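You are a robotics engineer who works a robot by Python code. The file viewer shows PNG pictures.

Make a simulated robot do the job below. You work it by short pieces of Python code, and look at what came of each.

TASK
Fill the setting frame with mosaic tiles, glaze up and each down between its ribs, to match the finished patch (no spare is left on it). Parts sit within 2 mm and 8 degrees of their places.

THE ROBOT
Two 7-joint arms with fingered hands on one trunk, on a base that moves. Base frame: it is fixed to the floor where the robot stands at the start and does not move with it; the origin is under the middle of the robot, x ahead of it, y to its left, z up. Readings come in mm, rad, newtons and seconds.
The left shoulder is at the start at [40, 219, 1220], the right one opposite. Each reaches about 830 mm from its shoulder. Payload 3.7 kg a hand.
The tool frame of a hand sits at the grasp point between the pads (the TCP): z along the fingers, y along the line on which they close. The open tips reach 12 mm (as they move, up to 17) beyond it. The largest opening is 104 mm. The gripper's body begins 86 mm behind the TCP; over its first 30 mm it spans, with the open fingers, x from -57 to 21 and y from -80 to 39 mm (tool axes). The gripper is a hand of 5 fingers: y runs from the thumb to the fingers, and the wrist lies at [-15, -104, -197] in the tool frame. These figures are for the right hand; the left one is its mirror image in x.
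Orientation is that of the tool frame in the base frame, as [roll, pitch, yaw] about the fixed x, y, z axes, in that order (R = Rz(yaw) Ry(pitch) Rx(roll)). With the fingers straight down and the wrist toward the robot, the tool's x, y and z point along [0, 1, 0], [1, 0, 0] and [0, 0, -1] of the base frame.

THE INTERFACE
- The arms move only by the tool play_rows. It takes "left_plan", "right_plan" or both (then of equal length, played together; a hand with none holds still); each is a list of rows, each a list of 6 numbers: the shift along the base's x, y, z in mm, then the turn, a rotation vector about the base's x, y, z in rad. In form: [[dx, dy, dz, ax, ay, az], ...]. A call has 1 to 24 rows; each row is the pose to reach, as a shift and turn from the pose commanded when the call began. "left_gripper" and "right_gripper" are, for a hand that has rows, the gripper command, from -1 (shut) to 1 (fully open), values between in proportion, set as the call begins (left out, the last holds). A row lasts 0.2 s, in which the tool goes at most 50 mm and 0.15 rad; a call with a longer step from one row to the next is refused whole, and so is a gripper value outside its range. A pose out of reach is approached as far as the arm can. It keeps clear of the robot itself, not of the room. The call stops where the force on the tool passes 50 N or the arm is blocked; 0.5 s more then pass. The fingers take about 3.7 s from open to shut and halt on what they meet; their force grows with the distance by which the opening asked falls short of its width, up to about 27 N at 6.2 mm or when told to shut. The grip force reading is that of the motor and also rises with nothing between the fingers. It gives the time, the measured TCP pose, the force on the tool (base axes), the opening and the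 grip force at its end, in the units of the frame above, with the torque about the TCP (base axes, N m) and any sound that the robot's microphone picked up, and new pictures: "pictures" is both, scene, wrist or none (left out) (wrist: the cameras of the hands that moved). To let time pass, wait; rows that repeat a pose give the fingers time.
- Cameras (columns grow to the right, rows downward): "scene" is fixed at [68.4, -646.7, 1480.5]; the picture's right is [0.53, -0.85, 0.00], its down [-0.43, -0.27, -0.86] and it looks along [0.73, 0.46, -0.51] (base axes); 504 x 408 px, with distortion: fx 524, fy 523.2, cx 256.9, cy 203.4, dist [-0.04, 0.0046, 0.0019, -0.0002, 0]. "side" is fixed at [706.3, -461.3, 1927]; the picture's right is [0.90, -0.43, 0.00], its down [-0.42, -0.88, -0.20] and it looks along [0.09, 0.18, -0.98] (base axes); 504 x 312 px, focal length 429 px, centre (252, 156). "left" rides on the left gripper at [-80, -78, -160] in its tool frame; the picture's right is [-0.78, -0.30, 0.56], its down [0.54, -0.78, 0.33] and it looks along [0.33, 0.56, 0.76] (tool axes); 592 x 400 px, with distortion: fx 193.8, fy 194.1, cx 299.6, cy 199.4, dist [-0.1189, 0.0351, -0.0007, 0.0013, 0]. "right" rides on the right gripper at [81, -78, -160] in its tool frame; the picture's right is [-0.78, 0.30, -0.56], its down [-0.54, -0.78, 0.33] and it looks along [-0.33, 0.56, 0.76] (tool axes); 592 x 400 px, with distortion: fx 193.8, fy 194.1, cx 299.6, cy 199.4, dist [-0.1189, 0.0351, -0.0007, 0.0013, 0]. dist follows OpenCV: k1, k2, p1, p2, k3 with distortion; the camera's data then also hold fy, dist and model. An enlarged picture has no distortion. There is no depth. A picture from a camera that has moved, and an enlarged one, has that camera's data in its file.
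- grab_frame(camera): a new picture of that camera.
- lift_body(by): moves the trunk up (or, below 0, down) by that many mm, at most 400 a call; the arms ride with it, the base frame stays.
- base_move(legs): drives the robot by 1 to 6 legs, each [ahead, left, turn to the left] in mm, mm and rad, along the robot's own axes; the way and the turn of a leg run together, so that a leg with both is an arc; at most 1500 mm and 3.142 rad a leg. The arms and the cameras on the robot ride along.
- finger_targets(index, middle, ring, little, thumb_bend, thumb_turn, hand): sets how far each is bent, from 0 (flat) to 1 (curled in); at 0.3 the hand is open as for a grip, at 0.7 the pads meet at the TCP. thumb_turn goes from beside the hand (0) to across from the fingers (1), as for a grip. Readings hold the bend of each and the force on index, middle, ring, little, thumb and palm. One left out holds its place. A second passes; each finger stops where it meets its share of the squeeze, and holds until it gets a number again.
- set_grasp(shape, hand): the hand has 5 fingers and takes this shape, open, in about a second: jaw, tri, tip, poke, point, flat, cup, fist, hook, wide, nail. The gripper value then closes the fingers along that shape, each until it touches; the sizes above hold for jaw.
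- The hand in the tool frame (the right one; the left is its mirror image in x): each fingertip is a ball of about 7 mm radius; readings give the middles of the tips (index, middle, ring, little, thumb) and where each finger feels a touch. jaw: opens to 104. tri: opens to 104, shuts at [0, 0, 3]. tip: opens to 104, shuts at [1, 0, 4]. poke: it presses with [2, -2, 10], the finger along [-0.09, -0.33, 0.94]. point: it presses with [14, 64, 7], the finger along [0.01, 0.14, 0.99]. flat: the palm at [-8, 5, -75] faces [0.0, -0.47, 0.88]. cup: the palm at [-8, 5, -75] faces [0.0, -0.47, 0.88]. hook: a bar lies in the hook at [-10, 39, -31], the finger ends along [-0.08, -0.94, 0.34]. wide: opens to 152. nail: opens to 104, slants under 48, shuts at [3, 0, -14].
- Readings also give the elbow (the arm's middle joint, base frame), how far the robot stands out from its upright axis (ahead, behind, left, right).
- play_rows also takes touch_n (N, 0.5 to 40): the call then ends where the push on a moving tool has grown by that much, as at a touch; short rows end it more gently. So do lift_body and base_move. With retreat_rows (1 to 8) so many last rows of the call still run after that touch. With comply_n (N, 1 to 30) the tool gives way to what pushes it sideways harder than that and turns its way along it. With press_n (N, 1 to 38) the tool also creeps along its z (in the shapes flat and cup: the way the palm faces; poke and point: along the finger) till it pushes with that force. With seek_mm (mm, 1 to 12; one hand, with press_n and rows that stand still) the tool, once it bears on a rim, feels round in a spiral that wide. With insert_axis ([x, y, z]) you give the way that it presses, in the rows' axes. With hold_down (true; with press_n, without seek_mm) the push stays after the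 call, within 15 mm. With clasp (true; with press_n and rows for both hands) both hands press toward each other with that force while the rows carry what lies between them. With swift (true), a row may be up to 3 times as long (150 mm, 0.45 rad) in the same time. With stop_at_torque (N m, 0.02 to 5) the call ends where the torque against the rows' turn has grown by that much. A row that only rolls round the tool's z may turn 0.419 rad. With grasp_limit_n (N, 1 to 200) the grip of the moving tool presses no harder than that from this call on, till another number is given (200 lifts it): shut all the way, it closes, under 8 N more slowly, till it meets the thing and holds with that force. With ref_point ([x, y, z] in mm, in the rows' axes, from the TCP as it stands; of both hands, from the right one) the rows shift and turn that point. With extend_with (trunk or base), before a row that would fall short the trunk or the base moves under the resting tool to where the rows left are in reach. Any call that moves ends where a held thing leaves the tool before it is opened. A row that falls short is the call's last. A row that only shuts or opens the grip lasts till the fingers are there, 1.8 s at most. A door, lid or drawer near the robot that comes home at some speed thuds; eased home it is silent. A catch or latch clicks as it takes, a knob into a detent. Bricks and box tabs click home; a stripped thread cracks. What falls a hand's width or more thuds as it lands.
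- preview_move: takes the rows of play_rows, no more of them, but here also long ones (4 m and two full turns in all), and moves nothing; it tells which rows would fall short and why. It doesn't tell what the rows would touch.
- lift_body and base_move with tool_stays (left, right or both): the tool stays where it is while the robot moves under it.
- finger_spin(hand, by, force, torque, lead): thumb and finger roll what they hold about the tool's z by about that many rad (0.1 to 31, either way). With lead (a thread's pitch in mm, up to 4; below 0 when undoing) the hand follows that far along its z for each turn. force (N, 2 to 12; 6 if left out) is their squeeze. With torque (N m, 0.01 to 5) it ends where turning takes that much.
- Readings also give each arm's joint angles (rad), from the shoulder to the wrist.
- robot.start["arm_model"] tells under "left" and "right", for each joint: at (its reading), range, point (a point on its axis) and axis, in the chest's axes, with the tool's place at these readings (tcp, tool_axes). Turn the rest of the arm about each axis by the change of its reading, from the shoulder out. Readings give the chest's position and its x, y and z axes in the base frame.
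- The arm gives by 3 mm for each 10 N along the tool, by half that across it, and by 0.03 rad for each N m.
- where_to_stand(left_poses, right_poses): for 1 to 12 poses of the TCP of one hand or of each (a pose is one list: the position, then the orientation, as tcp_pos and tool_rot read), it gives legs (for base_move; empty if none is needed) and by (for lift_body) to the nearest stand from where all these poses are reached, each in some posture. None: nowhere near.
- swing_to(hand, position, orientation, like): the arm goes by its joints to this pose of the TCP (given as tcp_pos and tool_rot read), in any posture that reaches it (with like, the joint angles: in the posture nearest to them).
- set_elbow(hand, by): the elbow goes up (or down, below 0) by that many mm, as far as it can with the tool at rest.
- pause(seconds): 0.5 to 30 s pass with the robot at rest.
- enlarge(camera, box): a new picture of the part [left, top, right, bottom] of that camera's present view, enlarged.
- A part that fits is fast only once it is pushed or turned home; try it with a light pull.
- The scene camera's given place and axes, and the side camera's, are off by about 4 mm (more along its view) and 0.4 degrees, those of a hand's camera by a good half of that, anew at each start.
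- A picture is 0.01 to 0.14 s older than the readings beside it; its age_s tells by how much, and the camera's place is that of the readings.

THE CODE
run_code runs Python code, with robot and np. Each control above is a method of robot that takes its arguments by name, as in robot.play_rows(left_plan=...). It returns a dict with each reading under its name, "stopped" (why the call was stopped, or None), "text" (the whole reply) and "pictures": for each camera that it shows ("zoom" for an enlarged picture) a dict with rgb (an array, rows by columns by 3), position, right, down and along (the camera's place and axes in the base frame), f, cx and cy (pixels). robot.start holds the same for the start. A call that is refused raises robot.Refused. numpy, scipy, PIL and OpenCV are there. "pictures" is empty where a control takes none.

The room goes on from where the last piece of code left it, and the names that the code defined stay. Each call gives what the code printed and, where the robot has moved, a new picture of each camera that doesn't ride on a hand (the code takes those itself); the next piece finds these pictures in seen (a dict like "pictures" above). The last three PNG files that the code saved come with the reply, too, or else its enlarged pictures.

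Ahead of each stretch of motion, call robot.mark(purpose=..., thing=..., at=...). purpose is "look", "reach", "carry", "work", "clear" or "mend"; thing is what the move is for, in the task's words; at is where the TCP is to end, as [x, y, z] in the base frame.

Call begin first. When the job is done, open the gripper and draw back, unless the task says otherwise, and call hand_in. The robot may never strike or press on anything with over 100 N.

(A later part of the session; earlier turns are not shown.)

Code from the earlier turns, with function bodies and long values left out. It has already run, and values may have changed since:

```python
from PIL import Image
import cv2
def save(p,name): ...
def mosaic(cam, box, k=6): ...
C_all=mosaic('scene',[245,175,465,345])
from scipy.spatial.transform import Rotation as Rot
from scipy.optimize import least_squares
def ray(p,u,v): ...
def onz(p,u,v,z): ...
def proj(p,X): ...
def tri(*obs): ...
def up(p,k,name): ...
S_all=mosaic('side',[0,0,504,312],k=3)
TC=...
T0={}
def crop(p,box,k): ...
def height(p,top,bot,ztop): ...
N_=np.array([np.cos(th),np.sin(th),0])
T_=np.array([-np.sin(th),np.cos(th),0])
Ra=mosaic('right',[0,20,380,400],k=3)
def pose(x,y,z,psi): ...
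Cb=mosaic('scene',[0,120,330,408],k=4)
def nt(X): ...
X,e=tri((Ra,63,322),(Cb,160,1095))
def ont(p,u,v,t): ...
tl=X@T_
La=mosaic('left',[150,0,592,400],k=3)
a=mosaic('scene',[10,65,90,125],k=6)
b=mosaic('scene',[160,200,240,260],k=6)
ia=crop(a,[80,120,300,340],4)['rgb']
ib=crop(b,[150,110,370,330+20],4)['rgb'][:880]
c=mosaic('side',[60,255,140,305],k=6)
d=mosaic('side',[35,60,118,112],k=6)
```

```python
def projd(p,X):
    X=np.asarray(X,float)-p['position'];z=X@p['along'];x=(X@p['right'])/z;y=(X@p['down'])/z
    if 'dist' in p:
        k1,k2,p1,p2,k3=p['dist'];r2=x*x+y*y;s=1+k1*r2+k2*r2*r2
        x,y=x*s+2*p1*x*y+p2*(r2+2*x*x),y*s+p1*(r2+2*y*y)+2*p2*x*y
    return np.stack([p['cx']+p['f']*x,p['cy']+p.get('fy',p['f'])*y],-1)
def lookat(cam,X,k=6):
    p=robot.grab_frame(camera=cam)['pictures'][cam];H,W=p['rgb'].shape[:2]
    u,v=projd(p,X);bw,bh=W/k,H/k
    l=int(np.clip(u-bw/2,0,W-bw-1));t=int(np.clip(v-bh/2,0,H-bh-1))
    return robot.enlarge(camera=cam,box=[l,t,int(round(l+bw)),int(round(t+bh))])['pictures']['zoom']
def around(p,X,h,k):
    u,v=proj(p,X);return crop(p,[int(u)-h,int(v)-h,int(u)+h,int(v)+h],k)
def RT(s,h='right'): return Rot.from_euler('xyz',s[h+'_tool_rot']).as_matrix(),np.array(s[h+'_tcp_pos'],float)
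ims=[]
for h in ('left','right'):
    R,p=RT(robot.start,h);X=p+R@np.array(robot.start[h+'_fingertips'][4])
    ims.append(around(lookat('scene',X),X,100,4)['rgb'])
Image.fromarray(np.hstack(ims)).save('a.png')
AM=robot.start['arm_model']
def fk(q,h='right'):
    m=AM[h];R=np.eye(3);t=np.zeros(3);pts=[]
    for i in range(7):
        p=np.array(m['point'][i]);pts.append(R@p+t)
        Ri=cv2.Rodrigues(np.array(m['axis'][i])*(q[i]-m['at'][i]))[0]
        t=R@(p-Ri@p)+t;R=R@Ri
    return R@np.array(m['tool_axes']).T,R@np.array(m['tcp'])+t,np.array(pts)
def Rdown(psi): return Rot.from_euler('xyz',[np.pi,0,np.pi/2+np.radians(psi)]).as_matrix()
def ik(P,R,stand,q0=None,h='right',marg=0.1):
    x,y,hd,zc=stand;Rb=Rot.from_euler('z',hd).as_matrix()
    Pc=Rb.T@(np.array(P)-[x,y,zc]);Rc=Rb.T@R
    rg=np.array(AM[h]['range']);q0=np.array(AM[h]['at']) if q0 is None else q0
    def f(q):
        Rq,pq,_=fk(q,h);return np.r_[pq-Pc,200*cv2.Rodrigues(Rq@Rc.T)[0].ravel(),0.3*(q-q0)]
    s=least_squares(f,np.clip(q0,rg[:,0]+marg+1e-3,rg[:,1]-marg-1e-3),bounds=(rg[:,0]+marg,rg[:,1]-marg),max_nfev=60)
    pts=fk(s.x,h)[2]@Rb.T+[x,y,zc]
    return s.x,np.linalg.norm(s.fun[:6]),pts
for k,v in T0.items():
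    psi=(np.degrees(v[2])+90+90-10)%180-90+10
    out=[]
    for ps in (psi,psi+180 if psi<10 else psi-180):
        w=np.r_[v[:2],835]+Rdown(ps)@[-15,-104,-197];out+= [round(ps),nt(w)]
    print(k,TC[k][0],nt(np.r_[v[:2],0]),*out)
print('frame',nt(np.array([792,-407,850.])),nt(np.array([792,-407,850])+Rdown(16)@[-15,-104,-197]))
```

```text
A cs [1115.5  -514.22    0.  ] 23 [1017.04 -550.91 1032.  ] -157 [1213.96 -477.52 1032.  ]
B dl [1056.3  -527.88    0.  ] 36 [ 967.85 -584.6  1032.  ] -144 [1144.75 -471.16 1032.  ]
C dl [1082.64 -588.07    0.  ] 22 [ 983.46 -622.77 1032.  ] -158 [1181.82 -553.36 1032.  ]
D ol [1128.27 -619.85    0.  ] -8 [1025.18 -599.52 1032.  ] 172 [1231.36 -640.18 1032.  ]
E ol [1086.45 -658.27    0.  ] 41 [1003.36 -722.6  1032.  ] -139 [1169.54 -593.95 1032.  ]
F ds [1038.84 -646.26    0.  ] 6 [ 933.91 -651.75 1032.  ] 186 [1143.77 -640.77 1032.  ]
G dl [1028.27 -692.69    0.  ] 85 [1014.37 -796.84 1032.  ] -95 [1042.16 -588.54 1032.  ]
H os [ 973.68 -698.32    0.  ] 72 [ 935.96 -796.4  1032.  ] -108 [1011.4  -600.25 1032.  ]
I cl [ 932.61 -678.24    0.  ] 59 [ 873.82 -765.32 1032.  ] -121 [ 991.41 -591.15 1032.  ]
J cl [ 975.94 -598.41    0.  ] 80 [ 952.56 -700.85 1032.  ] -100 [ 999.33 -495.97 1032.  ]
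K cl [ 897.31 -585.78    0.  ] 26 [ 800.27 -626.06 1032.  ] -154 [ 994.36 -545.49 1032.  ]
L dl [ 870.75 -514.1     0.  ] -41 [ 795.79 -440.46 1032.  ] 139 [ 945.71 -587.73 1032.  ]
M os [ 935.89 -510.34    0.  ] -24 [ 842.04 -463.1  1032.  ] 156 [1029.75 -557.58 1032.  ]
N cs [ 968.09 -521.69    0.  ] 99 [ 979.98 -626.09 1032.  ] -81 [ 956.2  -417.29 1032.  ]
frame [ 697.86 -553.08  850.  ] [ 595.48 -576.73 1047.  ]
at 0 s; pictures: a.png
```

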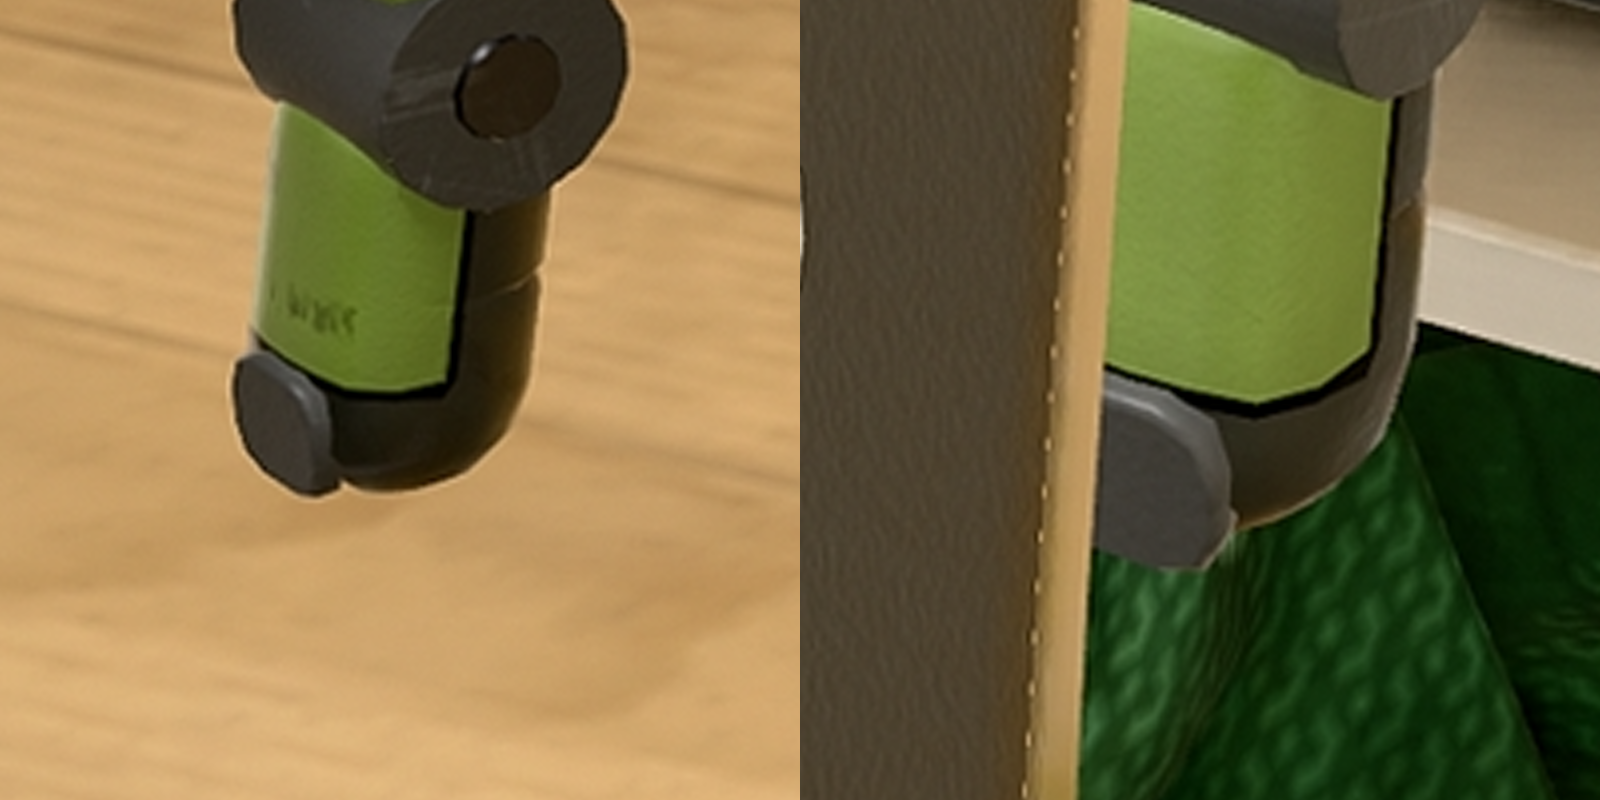

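```python
FC=np.array([792.4,-406.7]);FA=np.radians(-74.1)
def cellxy(i,j): 
    u=np.array([np.cos(FA),np.sin(FA)]);v=np.array([-np.sin(FA),np.cos(FA)])
    return FC+u*i*19.05+v*j*15.4
def mkstand(n,t,hd,z=1220):
    X=n*N_+t*T_;return (X[0],X[1],np.radians(hd+11.2),z)
PS=dict(A=23,B=36,C=22,D=-8,E=41,F=6,I=59,J=80,K=26,L=-41,M=-24,N=-81)
for st in [mkstand(390,-265,-90),mkstand(390,-300,-80)]:
    print(st)
    q=np.array(AM['left']['at'])
    for ps in (-60,-30,0,16):
        q,e,pts=ik([*cellxy(0,0),880],Rdown(ps),st,q,'left')
    qf=q
    for c in [(-2.5,-1),(2.5,-1),(-2.5,1),(2.5,1)]:
        for z in (840,890):
            q,e,pts=ik([*cellxy(*c),z],Rdown(16),st,qf,'left');print(c,z,q,round(e,1),nt(pts[3]))
    for k,ps in PS.items():
        q,e,pts=ik([*T0[k][:2],822],Rdown(ps),st,qf,'left');print(k,q,round(e,1),nt(pts[3]),round(np.linalg.norm(pts[5]-pts[1])))
```

```text
(np.float64(434.04461365947725), np.float64(-184.2017191917467), np.float64(-1.3753194505715316), 1220)
(-2.5, -1) 840 [ 0.82  1.1  -1.53  2.36  0.79 -1.91  2.9 ] 31.2 [ 884.53 -421.95 1109.91]
(-2.5, -1) 890 [ 1.16  1.13 -1.7   2.41  1.04 -1.91  2.9 ] 39.2 [ 890.35 -441.29 1157.3 ]
(2.5, -1) 840 [ 1.14  0.89 -1.72  2.07  0.95 -1.91  2.9 ] 4.3 [ 846.21 -496.04 1128.39]
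(2.5, -1) 890 [ 1.37  0.93 -1.82  2.15  1.11 -1.91  2.9 ] 9.7 [ 854.61 -501.89 1174.18]
(-2.5, 1) 840 [ 0.82  1.16 -1.55  2.37  0.75 -1.91  2.9 ] 18.2 [ 893.99 -408.61 1120.63]
(-2.5, 1) 890 [ 1.2   1.19 -1.77  2.41  1.01 -1.91  2.9 ] 27.3 [ 898.32 -428.49 1166.93]
(2.5, 1) 840 [ 1.24  0.96 -1.86  2.08  0.95 -1.83  2.9 ] 0.0 [ 860.98 -486.93 1151.47]
(2.5, 1) 890 [ 1.37  1.01 -1.84  2.18  1.06 -1.91  2.89] 0.0 [ 869.16 -483.57 1177.76]
A [ 1.05  1.59 -1.79  1.37  0.94 -0.98  2.01] 0.0 [ 928.92 -312.32 1209.  ] 497
B [ 1.22  1.53 -1.9   1.5   0.98 -1.25  2.28] 0.0 [ 927.54 -330.52 1202.49] 473
C [ 1.14  1.43 -1.78  1.31  0.95 -1.11  2.01] 0.0 [ 922.48 -359.86 1188.98] 508
D [ 1.15  1.43 -1.84  1.11  1.02 -0.64  1.44] 0.0 [ 922.53 -359.24 1188.26] 540
E [ 1.2   1.06 -1.78  0.76  1.18 -1.27  2.  ] 0.0 [ 879.2  -460.32 1153.83] 582
F [ 1.26  1.36 -1.89  1.37  0.87 -1.04  1.92] 0.0 [ 917.34 -382.47 1187.93] 498
I [ 1.2   0.98 -1.67  1.09  1.21 -1.66  2.6 ] 0.0 [ 863.53 -482.05 1147.95] 542
J [ 1.14  1.16 -1.65  1.13  1.38 -1.67  2.78] 0.0 [ 894.24 -433.75 1158.52] 537
K [ 1.11  1.34 -1.73  1.85  0.86 -1.55  2.55] 0.0 [ 915.79 -382.76 1176.17] 401
L [ 0.88  1.77 -1.86  2.2   0.04 -0.83  2.03] 0.0 [ 926.32 -265.57 1242.67] 313
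M [ 0.86  1.78 -1.79  2.07  0.24 -0.85  2.1 ] 0.0 [ 925.9  -264.52 1246.42] 347
N [ 1.    1.83 -1.92  1.66 -0.13  0.18  1.58] 0.0 [ 922.87 -245.35 1247.8 ] 441
(np.float64(440.8428159521763), np.float64(-218.53514962896838), np.float64(-1.2007865253720986), 1220)
(-2.5, -1) 840 [-0.33 -0.26 -0.18  2.34 -1.01 -1.84  1.17] 0.0 [ 515.93 -235.67  924.68]
(-2.5, -1) 890 [-0.26 -0.3  -0.22  2.41 -1.14 -1.91  1.04] 12.6 [ 507.05 -258.09  923.87]
(2.5, -1) 840 [-0.   -0.3  -0.09  2.05 -1.01 -1.86  1.15] 0.0 [ 523.93 -333.65  917.65]
(2.5, -1) 890 [ 0.02 -0.3  -0.13  2.17 -1.06 -1.91  1.04] 14.5 [ 523.83 -342.67  918.88]
(-2.5, 1) 840 [-0.3  -0.17 -0.1   2.36 -0.89 -1.87  1.15] 0.0 [ 546.89 -237.04  915.8 ]
(-2.5, 1) 890 [-0.19 -0.3  -0.08  2.41 -1.08 -1.91  0.93] 11.8 [ 513.46 -278.98  919.55]
(2.5, 1) 840 [ 0.01 -0.28  0.    2.07 -0.97 -1.82  1.08] 0.0 [ 531.46 -338.09  916.05]
(2.5, 1) 890 [ 0.08 -0.3  -0.01  2.17 -1.04 -1.91  0.95] 4.6 [ 529.11 -360.11  920.4 ]
A [ 0.39  0.33  0.9   1.38 -0.5  -1.34  0.61] 0.0 [ 750.59 -401.73  952.17] 496
B [ 0.38  0.21  0.8   1.5  -0.66 -1.52  0.89] 0.0 [ 714.34 -410.38  939.99] 473
C [ 0.47  0.29  0.72  1.31 -0.56 -1.38  0.78] 0.0 [ 742.49 -427.35  959.38] 509
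D [ 0.63  0.34  0.96  1.11 -0.37 -1.09  0.04] 0.0 [ 765.47 -458.02  990.48] 540
E [ 0.86  0.31  0.76  0.75 -1.   -1.35  1.25] 0.0 [ 762.15 -510.97 1035.65] 582
F [ 0.49  0.19  0.68  1.37 -0.52 -1.31  0.57] 0.0 [ 713.02 -442.65  954.65] 498
I [ 0.74 -0.    0.62  1.08 -1.06 -1.75  1.58] 0.0 [ 664.98 -519.84  997.86] 544
J [ 0.72  0.11  0.76  1.12 -1.06 -1.86  1.71] 0.0 [ 698.34 -504.72  993.42] 538
K [ 0.23 -0.09  0.5   1.84 -0.77 -1.65  0.95] 0.0 [ 612.45 -390.5   916.04] 402
L [-0.39  0.21  0.59  2.2   0.32 -1.31  0.13] 0.0 [ 671.82 -184.94  928.87] 312
M [-0.14  0.1   0.77  2.07  0.12 -1.39  0.09] 0.0 [ 652.84 -262.23  906.77] 346
N [-0.19  0.5   0.81  1.67  0.99 -1.43 -0.83] 0.0 [ 770.12 -232.57  950.95] 440
at 0 s; pictures: none, as the robot has not moved
```

```python
def rotv(a,t):
    a=np.asarray(a,float);a=a/np.linalg.norm(a);t=np.asarray(t,float)[...,None,None]
    K=np.array([[0,-a[2],a[1]],[a[2],0,-a[0]],[-a[1],a[0],0]])
    return np.eye(3)+np.sin(t)*K+(1-np.cos(t))*(K@K)
def dec3(R,a1,a2,a3):
    # R = R1 R2 R3, two solutions
    A=a1@a3-(a1@a2)*(a2@a3);B=a1@np.cross(a2,a3);C=(R@a3)@a1-(a1@a2)*(a2@a3)
    ph=np.arctan2(B,A);d=np.arccos(np.clip(C/np.hypot(A,B),-1,1));out=[]
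    def ang(a,u,v): return np.arctan2(np.cross(u,v)@a,(u*v).sum(-1)-(u@a)*(v@a))
    for t2 in (ph+d,ph-d):
        R2=rotv(a2,t2)
        t1=ang(a1,R2@a3,R@a3);t3=ang(a3,np.swapaxes(R,-1,-2)@a1,np.swapaxes(R2,-1,-2)@a1)
        out.append(np.stack([t1,t2,t3],-1))
    return out
PRE={}
for h in ('left','right'):
    m=AM[h];ax=np.array(m['axis']);ax/=np.linalg.norm(ax,axis=1)[:,None];pt=np.array(m['point']);at=np.array(m['at'])
    q4=np.linspace(0.15,2.8,600);W=rotv(ax[3],q4-at[3])@(pt[5]-pt[3])+pt[3]-pt[1]
    Rt=np.array(m['tool_axes']).T
    PRE[h]=dict(ax=ax,pt=pt,at=at,q4=q4,d=np.linalg.norm(W,axis=1),Rt=Rt,w=Rt.T@(pt[5]-m['tcp']),rg=np.array(m['range']))
print(PRE['left']['d'].max(),PRE['left']['w'])
SW=np.radians(np.arange(-180,180,10.))
def aik(P,R,st,h):
    m=PRE[h];ax,pt,at=m['ax'],m['pt'],m['at']
    Rb=rotv([0,0,1],st[2]);o=np.array([st[0],st[1],st[3]])
    Rc=Rb.T@R;w=Rb.T@(np.array(P)-o)+Rc@m['w']-pt[1];d=np.linalg.norm(w)
    if d>m['d'][0] : return None
    q4=np.interp(-d,-m['d'],m['q4']);R4=rotv(ax[3],q4-at[3])
    w0=R4@(pt[5]-pt[3])+pt[3]-pt[1];e0=pt[3]-pt[1]
    def fr(a,b):
        a=a/np.linalg.norm(a);b=b-a*(a@b);b/=np.linalg.norm(b);return np.c_[a,b,np.cross(a,b)]
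    Rs=rotv(w,SW)@fr(w,np.array([0,0,-1.]))@fr(w0,e0).T
    Rw=np.swapaxes(Rs@R4,-1,-2)@Rc@m['Rt'].T
    def best(sols,sl):
        qs=[]
        for s in sols:
            q=s+at[sl];mid=m['rg'][sl].mean(1);q=(q-mid+np.pi)%(2*np.pi)-np.pi+mid
            qs.append((q,np.minimum(q-m['rg'][sl,0],m['rg'][sl,1]-q).min(-1)))
        return qs
    s=best(dec3(Rs,*ax[:3]),slice(0,3));k=(s[0][1]>s[1][1])[:,None];qs=np.where(k,s[0][0],s[1][0]);ms=np.maximum(s[0][1],s[1][1])
    s=best(dec3(Rw,*ax[4:]),slice(4,7));k=(s[0][0][:,1]<s[1][0][:,1]);qw=np.where(k[:,None],s[0][0],s[1][0]);mw=np.where(k,s[0][1],s[1][1])
    el=(Rs@e0+pt[1])@Rb.T+o
    mg=np.minimum(np.minimum(ms,mw),min(2.513-q4,q4-0.3))
    mg=np.where((el[:,2]<930)&(el@N_>480)|(el@T_<-770),-1,mg)
    return np.c_[qs,np.full(len(SW),q4),qw],mg,el
def marg(P,ps,st,h):
    r=aik(P,Rdown(ps),st,h);return -1 if r is None else r[1].max()
import time;t0=time.time()
res=[]
for h,hds,ts in (('left',(-90,-70,-50),(-230,-280,-330,-380)),('right',(0,15,30,45,60),(-150,-200,-250,-300,-350,-400))):
  for n in (350,390,430):
    for hd in hds:
      for t in ts:
        st=mkstand(n,t,hd)
        mf=[min(marg([*cellxy(*c),870],ps,st,h) for c in [(-2.5,-1),(2.5,-1)]) for ps in (16,196)]
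        mt={k:marg([*T0[k][:2],825],ps,st,h) for k,ps in PS.items() if k!='I'}
        bad=''.join(k for k in mt if mt[k]<0.1)
        if len(bad)<=4 and max(mf)>0.05: print(h,n,t,hd,np.array(mf),bad)
print(time.time()-t0)
```

```text
611.269840381567 [  14.92 -104.39 -197.21]
left 350 -230 -90 [0.1  0.49] E
left 350 -280 -90 [0.04 0.37] 
left 350 -330 -90 [-0.09  0.26] 
left 350 -380 -90 [-0.19  0.18] 
left 350 -230 -70 [0.15 0.74] CDEJ
left 350 -280 -70 [0.04 0.58] EJ
left 350 -330 -70 [0.12 0.44] E
left 350 -380 -70 [-0.02  0.32] 
left 350 -330 -50 [0.16 0.71] CDEJ
left 350 -380 -50 [0.18 0.57] DE
left 390 -230 -90 [0.04 0.41] 
left 390 -280 -90 [-0.01  0.27] 
left 390 -330 -90 [-0.08  0.16] 
left 390 -380 -90 [-0.17  0.08] 
left 390 -230 -70 [0.03 0.65] EJ
left 390 -280 -70 [0.01 0.49] E
left 390 -330 -70 [0.04 0.35] 
left 390 -380 -70 [-0.01  0.22] 
left 390 -330 -50 [0.05 0.62] DEJ
left 390 -380 -50 [0.09 0.47] E
left 430 -230 -90 [0.01 0.33] 
left 430 -280 -90 [0.   0.19] 
left 430 -330 -90 [-0.04  0.08] 
left 430 -230 -70 [-0.    0.59] E
left 430 -280 -70 [0.07 0.42] 
left 430 -330 -70 [0.   0.27] 
left 430 -380 -70 [0.03 0.14] 
left 430 -280 -50 [0.06 0.71] DEJ
left 430 -330 -50 [0.02 0.54] E
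left 430 -380 -50 [0.07 0.38] 
right 350 -250 15 [-0.03  0.39] ADE
right 350 -300 15 [-0.08  0.45] ADE
right 350 -350 15 [-0.08  0.1 ] ADE
right 350 -200 30 [0.04 0.45] DE
right 350 -250 30 [-0.07  0.4 ] E
right 350 -300 30 [-0.15  0.38] 
right 350 -350 30 [-0.18  0.38] 
right 350 -400 30 [-0.17  0.28] 
right 350 -150 45 [0.22 0.5 ] DEJ
right 350 -200 45 [0.11 0.39] E
right 350 -250 45 [-0.02  0.32] E
right 350 -300 45 [-0.13  0.27] 
right 350 -350 45 [-0.2   0.25] 
right 350 -400 45 [-0.23  0.26] 
right 350 -150 60 [0.17 0.42] CDEJ
right 350 -200 60 [0.15 0.43] EJ
right 350 -250 60 [0.05 0.32] E
right 350 -300 60 [-0.03  0.24] 
right 350 -350 60 [-0.14  0.18] 
right 350 -400 60 [-0.22  0.16] 
right 390 -300 0 [-0.05  0.46] ADE
right 390 -350 0 [-0.04  0.06] ADE
right 390 -400 0 [-0.03  0.11] ADE
right 390 -150 15 [0.1  0.43] DEJ
right 390 -200 15 [-0.02  0.36] DE
right 390 -250 15 [-0.11  0.41] E
right 390 -300 15 [-0.16  0.22] 
right 390 -350 15 [-0.16  0.14] 
right 390 -150 30 [0.13 0.41] E
right 390 -200 30 [-0.    0.32] E
right 390 -250 30 [-0.11  0.27] 
right 390 -300 30 [-0.2   0.24] 
right 390 -350 30 [-0.23  0.25] 
right 390 -400 30 [-0.22  0.27] 
right 390 -150 45 [0.15 0.39] E
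right 390 -200 45 [0.07 0.28] E
right 390 -250 45 [-0.04  0.2 ] 
right 390 -300 45 [-0.15  0.14] 
right 390 -350 45 [-0.23  0.12] 
right 390 -400 45 [-0.26  0.14] 
right 390 -150 60 [0.1  0.44] EJ
right 390 -200 60 [0.01 0.33] E
right 390 -250 60 [0.01 0.22] 
right 390 -300 60 [-0.03  0.13] 
right 390 -350 60 [-0.14  0.07] 
right 430 -200 0 [-0.03  0.35] DE
right 430 -250 0 [-0.1   0.43] DE
right 430 -300 0 [-0.14  0.16] E
right 430 -150 15 [0.06 0.38] E
right 430 -200 15 [-0.07  0.31] E
right 430 -250 15 [-0.16  0.28] 
right 430 -300 15 [-0.22  0.27] 
right 430 -350 15 [-0.22  0.16] 
right 430 -150 30 [0.12 0.29] E
right 430 -200 30 [-0.02  0.21] 
right 430 -250 30 [-0.13  0.15] 
right 430 -300 30 [-0.22  0.12] 
right 430 -350 30 [-0.26  0.13] 
right 430 -400 30 [-0.24  0.14] 
right 430 -150 45 [0.07 0.3 ] E
right 430 -200 45 [-0.04  0.18] 
right 430 -250 45 [-0.05  0.09] 
right 430 -150 60 [0.06 0.39] E
right 430 -200 60 [0.02 0.25] E
right 430 -250 60 [0.06 0.13] 
1.2296040058135986
at 0 s; pictures: none, as the robot has not moved
```

```python
def show(st,h='right'):
    for nm,P,ps in [(c,[*cellxy(*c),z],16) for c in [(-2.5,-1),(2.5,-1),(-2.5,1),(0,0)] for z in (840,880)]+[(k,[*T0[k][:2],825],ps) for k,ps in list(PS.items())+[('J',-100),('N',99),('N',9)]]:
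        r=aik(P,Rdown(ps),st,h)
        if r is None: print(nm,'far');continue
        q,mg,el=r;i=mg.argmax();ok=np.degrees(SW[mg>0.03]).round().astype(int)
        print(nm,P[2],ps,q[i],round(mg[i],2),nt(el[i]).round(),(ok.min(),ok.max(),len(ok)) if len(ok) else None)
for st in [mkstand(390,-150,45),mkstand(390,-130,30)]:
    print(np.array(st));show(st)
```

```text
[ 411.71  -71.39    0.98 1220.  ]
(-2.5, -1) 840 16 [-0.32 -0.32  1.99  2.2   1.03 -1.65 -0.95] 0.09 [ 439. -293.  932.] (np.int64(-80), np.int64(-30), 3)
(-2.5, -1) 880 16 [-0.37 -0.27  2.02  2.28  1.1  -1.74 -0.83] 0.13 [ 437. -315.  935.] (np.int64(-50), np.int64(100), 5)
(2.5, -1) 840 16 [-0.47 -0.08  2.    1.87  1.08 -1.65 -1.01] 0.32 [ 457. -379.  942.] (np.int64(-70), np.int64(-30), 5)
(2.5, -1) 880 16 [-0.65 -0.11  1.92  1.94  1.23 -1.58 -0.85] 0.3 [ 421. -406.  972.] (np.int64(-70), np.int64(120), 8)
(-2.5, 1) 840 16 [-0.36 -0.28  1.87  2.2   0.98 -1.6  -0.85] 0.13 [ 442. -309.  932.] (np.int64(-70), np.int64(110), 6)
(-2.5, 1) 880 16 [-0.4  -0.22  1.9   2.28  1.04 -1.69 -0.74] 0.18 [ 442. -331.  935.] (np.int64(-180), np.int64(170), 10)
(0, 0) 840 16 [-0.41 -0.18  1.94  2.05  1.04 -1.63 -0.93] 0.22 [ 450. -343.  934.] (np.int64(-70), np.int64(120), 7)
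(0, 0) 880 16 [-0.46 -0.14  1.98  2.12  1.1  -1.71 -0.82] 0.26 [ 449. -363.  940.] (np.int64(-70), np.int64(120), 8)
A 825 23 [-0.45  1.03  0.65  0.96  1.33 -0.8  -0.4 ] 0.66 [ 731. -510. 1078.] (np.int64(-170), np.int64(140), 30)
B 825 36 [-0.34  0.77  1.09  1.1   1.1  -1.18 -0.81] 0.8 [ 692. -486. 1016.] (np.int64(-180), np.int64(170), 35)
C 825 22 [-0.58  1.01  0.84  0.83  1.49 -0.84 -0.65] 0.53 [ 713. -525. 1084.] (np.int64(-180), np.int64(120), 28)
D 825 -8 [-0.24  1.46 -0.68  0.63  2.39 -0.34 -0.08] 0.33 [ 795. -496. 1172.] (np.int64(-150), np.int64(110), 27)
E far
F 825 6 [ 0.15  1.67 -1.72  0.97 -1.98 -0.44 -1.73] 0.67 [ 791. -505. 1233.] (np.int64(-180), np.int64(170), 34)
I 825 59 [-0.88  1.28 -0.68  0.31 -2.5  -1.34 -2.08] 0.01 [ 732. -538. 1143.] None
J 825 80 [-0.37  1.43 -1.2   0.42 -2.56 -1.38 -2.26] 0.12 [ 778. -508. 1159.] (np.int64(-180), np.int64(170), 26)
K 825 26 [-0.46  0.35  1.53  1.55  0.97 -1.41 -0.83] 0.6 [ 569. -457.  959.] (np.int64(-180), np.int64(170), 33)
L 825 -41 [-0.68  0.24  0.98  2.09  0.13 -1.45  1.03] 0.43 [ 506. -470.  977.] (np.int64(-160), np.int64(170), 29)
M 825 -24 [-0.5   0.31  1.05  1.91  0.24 -1.32  0.61] 0.6 [ 556. -452.  956.] (np.int64(-170), np.int64(170), 30)
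N 825 -81 [ 1.11  0.26  1.9   1.58 -1.47 -0.82  0.6 ] 0.66 [ 831. -159. 1083.] (np.int64(-180), np.int64(170), 35)
J 825 -100 [ 0.85  0.5   1.76  1.23 -1.48 -1.18  1.05] 0.81 [ 832. -256. 1043.] (np.int64(-180), np.int64(160), 32)
N 825 99 [-0.69  1.05  0.78  0.83  1.89 -1.51 -1.9 ] 0.46 [ 712. -534. 1100.] (np.int64(-180), np.int64(120), 19)
N 825 9 [-0.37  0.37  1.26  1.68  0.65 -1.26 -0.26] 0.75 [ 594. -440.  949.] (np.int64(-180), np.int64(170), 32)
[ 407.82  -51.77    0.72 1220.  ]
(-2.5, -1) 840 16 [ 0.66  2.07 -2.3   2.25 -1.11 -0.73  2.7 ] 0.26 [ 589. -594. 1323.] (np.int64(-180), np.int64(170), 17)
(-2.5, -1) 880 16 [ 0.49  2.19 -2.16  2.34 -1.18 -0.7   2.79] 0.17 [ 585. -576. 1367.] (np.int64(-180), np.int64(170), 14)
(2.5, -1) 840 16 [-0.6   0.04  1.55  1.94  1.12 -1.46 -0.82] 0.44 [ 394. -416.  959.] (np.int64(-150), np.int64(140), 14)
(2.5, -1) 880 16 [-0.64  0.08  1.6   2.01  1.17 -1.54 -0.73] 0.47 [ 392. -432.  968.] (np.int64(-170), np.int64(160), 17)
(-2.5, 1) 840 16 [ 0.72  2.09 -2.22  2.24 -0.99 -0.61  2.61] 0.28 [ 581. -596. 1322.] (np.int64(-180), np.int64(170), 18)
(-2.5, 1) 880 16 [ 0.56  2.21 -2.07  2.32 -1.04 -0.57  2.7 ] 0.19 [ 575. -579. 1364.] (np.int64(-180), np.int64(170), 16)
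(0, 0) 840 16 [-0.73 -0.02  1.36  2.1   1.11 -1.29 -0.64] 0.38 [ 358. -414.  980.] (np.int64(-180), np.int64(120), 15)
(0, 0) 880 16 [-0.76  0.02  1.43  2.18  1.16 -1.37 -0.55] 0.34 [ 357. -430.  990.] (np.int64(-160), np.int64(130), 14)
A 825 23 [ 1.01  1.27 -1.64  0.76  2.33 -0.46 -0.6 ] 0.46 [ 761. -510. 1161.] (np.int64(-130), np.int64(130), 27)
B 825 36 [-0.01  1.32 -0.31  0.97  2.02 -0.63 -0.78] 0.67 [ 699. -555. 1137.] (np.int64(-130), np.int64(140), 28)
C 825 22 [ 0.49  1.32 -0.94  0.66  2.27 -0.59 -0.79] 0.36 [ 731. -533. 1143.] (np.int64(-130), np.int64(130), 27)
D far
E far
F 825 6 [-0.22  1.43 -0.39  0.86  2.16 -0.4  -0.39] 0.56 [ 693. -567. 1168.] (np.int64(-140), np.int64(130), 28)
I far
J far
K 825 26 [-0.42  0.55  1.09  1.53  1.03 -1.26 -0.67] 0.73 [ 537. -505.  979.] (np.int64(-180), np.int64(170), 35)
L 825 -41 [ 0.04  1.77 -1.04  2.02  0.52 -1.    2.46] 0.5 [ 695. -567. 1268.] (np.int64(-160), np.int64(170), 28)
M 825 -24 [-0.21  1.76 -0.75  1.83  0.49 -0.75  2.21] 0.68 [ 709. -559. 1265.] (np.int64(-170), np.int64(170), 28)
N 825 -81 [ 0.83  1.39 -1.37  1.44  0.99 -1.46  2.36] 0.55 [ 736. -537. 1173.] (np.int64(-120), np.int64(130), 26)
J 825 -100 [ 1.13  0.34  1.76  1.07 -1.84 -1.04  1.22] 0.74 [ 821. -274. 1095.] (np.int64(-130), np.int64(120), 26)
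N 825 99 [ 0.45  1.32 -0.9   0.66  2.42 -1.35 -2.02] 0.36 [ 727. -536. 1143.] (np.int64(-130), np.int64(130), 27)
N 825 9 [-0.28  0.6   0.79  1.61  0.67 -1.15 -0.06] 0.86 [ 577. -493.  973.] (np.int64(-180), np.int64(170), 35)
at 0 s; pictures: none, as the robot has not moved
```

```python
L6=mosaic('left',[330,0,580,160],k=6);R6=mosaic('right',[200,40,360,180],k=6)
def leg_to(cur,st):
    d=rotv([0,0,1],-cur[2])[:2,:2]@(np.array(st[:2])-cur[:2]);a=st[2]-cur[2]
    s=1 if abs(a)<1e-4 else (a/2)/np.sin(a/2)
    v=rotv([0,0,1],-a/2)[:2,:2]@d*s
    return [float(v[0]),float(v[1]),float(a)]
st=mkstand(320,-190,40);lg=leg_to(np.array(robot.start['robot x, y, heading']),st);print(st,lg)
e=np.r_[st[:2],0]+rotv([0,0,1],st[2])@[401,-398,1088]
robot.mark(purpose='reach',thing='mosaic tiles',at=e.round().tolist())
S=robot.base_move(legs=[lg]);print(S['text'])
```

```text
(np.float64(350.81017644353597), np.float64(-124.22648712595536), np.float64(0.8936085770210968), 1220) [270.9261543701138, -269.002080155049, 0.8956085770210968]
time: 3.2
left_tcp_pos: [682.0, 263.3, 1056.7]
left_tool_rot: [-3.137, -0.004, 2.47]
left_contact_force: [0.1, -1.2, 0.6]
left_ft_torque: [-0.03, 0.0, 0.0]
left_finger_gap: 103.8
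left_grip_force: 0.1
left_shape: jaw
left_bend: [0.3, 0.3, 0.3, 0.3, 0.3, 0.97]
left_finger forces: [0.0, 0.0, 0.0, 0.1, 0.0, 0.1]
left_fingertips: [[-5.7, 58.5, 2.9], [11.0, 58.5, 3.7], [27.9, 60.4, -0.1], [42.2, 56.9, -19.0], [0.2, -59.1, 1.6]]
left_joint angles: [1.328, 0.19, -1.166, 1.726, 0.714, -1.803, 1.243]
left_elbow: [356.3, 316.6, 1151.6]
right_tcp_pos: [910.1, -51.7, 1087.3]
right_tool_rot: [-3.139, -0.005, 2.468]
right_contact_force: [0.1, -0.6, 0.1]
right_ft_torque: [0.01, -0.02, -0.02]
right_finger_gap: 104.0
right_grip_force: 0.2
right_shape: jaw
right_bend: [0.3, 0.3, 0.3, 0.3, 0.3, 0.97]
right_finger forces: [0.0, 0.1, 0.0, 0.1, 0.0, 0.0]
right_fingertips: [[6.0, 58.1, 2.5], [-10.4, 58.8, 3.5], [-27.3, 59.2, 0.2], [-43.0, 56.8, -19.3], [0.4, -59.4, 1.7]]
right_joint angles: [0.199, 1.211, 0.3, 2.15, 1.208, -1.607, 0.44]
right_elbow: [801.8, -380.0, 1120.8]
trunk travel left (down, up): [-457.0, 15.0]
robot x, y, heading: [350.3, -116.9, 0.896]
stands out: [584.0, 300.0, 321.0, 595.0]
chest position: [351.0, -117.5, 1218.0]
chest axes: [[0.6225, 0.7826, -0.0025], [-0.7826, 0.6225, 0.0024], [0.0034, 0.0005, 1.0]]
at 3 s; pictures: scene, side, 177_zoom.png, 178_zoom.png, 179_zoom.png
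```

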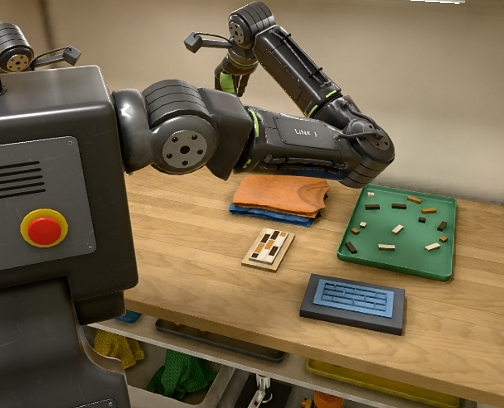

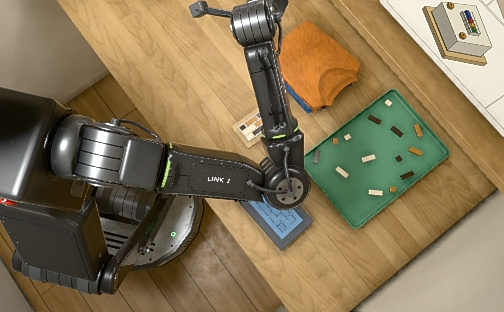

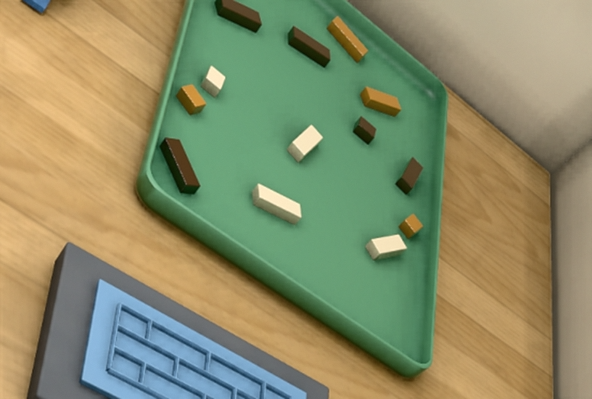

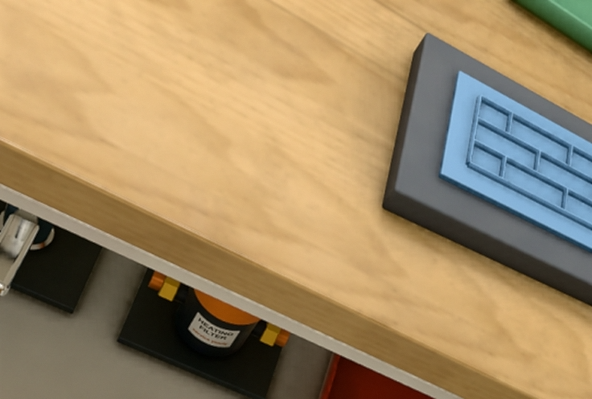

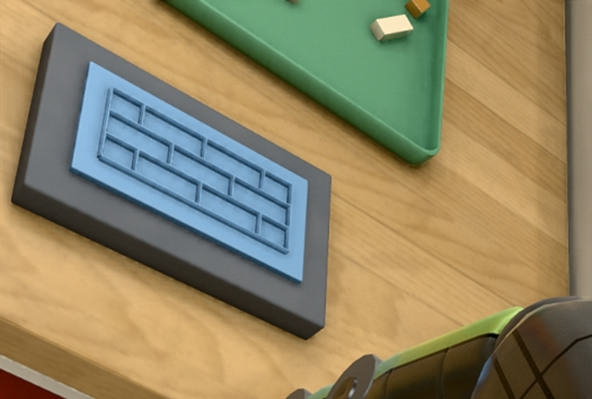

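```python
def G(gap): return float(np.clip(2*gap/104-1,-1,1))
def mkrows(S,P,R,via=None,vmax=40,wmax=0.125,n=None,rs=(0,1)):
    R0,p0=RT(S);P=np.array(P,float)
    ctrl=np.array([p0]+[np.array(v,float) for v in (via or [])]+[P])
    from scipy.interpolate import BSpline
    k=min(2,len(ctrl)-1);kn=np.r_[[0]*k,np.linspace(0,1,len(ctrl)-k+1),[1]*k]
    C=BSpline(kn,ctrl,k)(np.linspace(0,1,400));s=np.r_[0,np.cumsum(np.linalg.norm(np.diff(C,axis=0),axis=1))]
    w=Rot.from_matrix(R@R0.T).as_rotvec();L=max(s[-1],1e-6)
    for m in ([n] if n else range(2,25)):
        u=np.arange(0,m+1)/m;a=0.3
        f=np.where(u<a,u*u/(2*a),np.where(u>1-a,1-a-(1-u)**2/(2*a),u-a/2))/(1-a)
        fr=np.clip((f-rs[0])/(rs[1]-rs[0]),0,1)
        if np.diff(f).max()*L<=vmax and np.diff(fr).max()*np.linalg.norm(w)<=wmax: break
    pts=np.c_[[np.interp(f*L,s,C[:,i]) for i in range(3)]].T-p0
    return np.c_[pts,fr[:,None]*w][1:].round(4).tolist()
def brief(S):
    R,p=RT(S);e=np.degrees(S['right_tool_rot'])
    print('t',S['time'],'stop',S['stopped'],'tcp',p,'tilt',np.degrees(R[:2,2]),'psi',round((e[2]-90+180)%360-180,2),'F',S['right_contact_force'],'gap',S['right_finger_gap'],'grip',S['right_grip_force'])
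    print('  ff',S['right_finger forces'],'idx',S['right_fingertips'][0],'th',S['right_fingertips'][4],'q',S['right_joint angles'],'elb',nt(np.array(S['right_elbow'])).round(),'chest',S['chest position'])
    for l in S['text'].split('\n'):
        if not l.startswith(('left_','time','trunk','robot x','stands','chest')) and (not l.startswith('right_') or 'touch' in l): print('  |',l)
robot.mark(purpose='reach',thing='long cream tile',at=[994,-399,875])
S=robot.set_grasp(shape='nail',hand='right');brief(S);print(S['right_fingertips'])
rows=mkrows(S,[994,-399,870],Rdown(25.5),via=[[994,-399,980]])
print(len(rows),robot.preview_move(right_plan=rows)['text'])
```

```text
t 4.1 stop None tcp [ 908.   -50.3 1087.5] tilt [-0.16  0.08] psi 51.41 F [0.1, -0.5, 0.1] gap 97.6 grip 0.0
  ff [0.0, 0.0, 0.1, 0.1, 0.0, 0.0] idx [0.3, 58.4, 1.6] th [0.4, -59.4, 1.7] q [0.199, 1.211, 0.302, 2.152, 1.208, -1.609, 0.442] elb [ 713. -529. 1121.] chest [350.8, -117.5, 1218.6]
[[0.3, 58.4, 1.6], [-9.3, -3.4, -46.0], [-26.5, -7.4, -49.7], [-37.1, -9.5, -56.1], [0.4, -59.4, 1.7]]
16 every row is in reach
right fingertips at the last pose, as now bent (base frame): [[1045.0, -375.0, 869.0], [994.0, -410.0, 917.0], [997.0, -426.0, 924.0], [1001.0, -437.0, 930.0], [939.0, -426.0, 869.0]]
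at 4 s; pictures: scene, side
```

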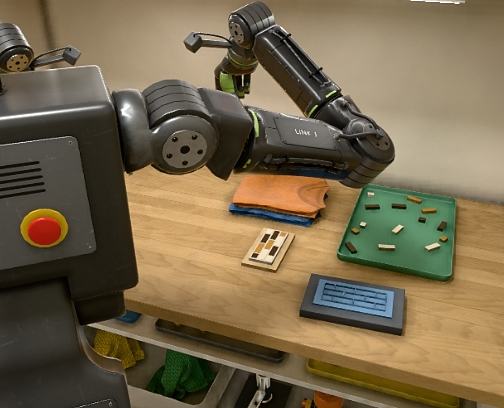

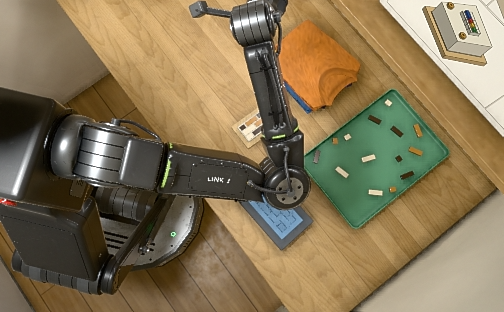

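```python
rows=mkrows(S,[994,-401,856],Rdown(25.5),via=[[994,-401,970]])
S=robot.play_rows(right_plan=rows,right_gripper=G(22));brief(S)
def flush():
    pass
H1=mosaic('right',[150,120,400,400],k=6);H1['S']=S
R,p=RT(S)
save(crop(H1,[0,0,H1['rgb'].shape[1],H1['rgb'].shape[0]],0.7),'a.png')
z=lookat('scene',p);save(crop(z,[0,0,504,408],2.5),'b.png');C1=z
save(around(H1,p+[0,0,5],250,2.4),'c.png')
```

```text
t 10.5 stop None tcp [ 993.6 -403.4  855.7] tilt [-0.06 -0.22] psi 25.57 F [0.7, -0.5, 0.1] gap 22.3 grip 0.0
  ff [0.1, 0.0, 0.0, 0.0, 0.0, 0.0] idx [1.6, 18.7, -13.1] th [2.4, -19.8, -15.6] q [-0.387, 0.541, 1.251, 1.567, 0.916, -1.361, -0.569] elb [ 531. -522.  975.] chest [350.6, -119.6, 1219.5]
  | right joints allow a turn about the tool's z of: [3.84, -2.269]
at 10 s; pictures: scene, side, a.png, b.png, c.png
```

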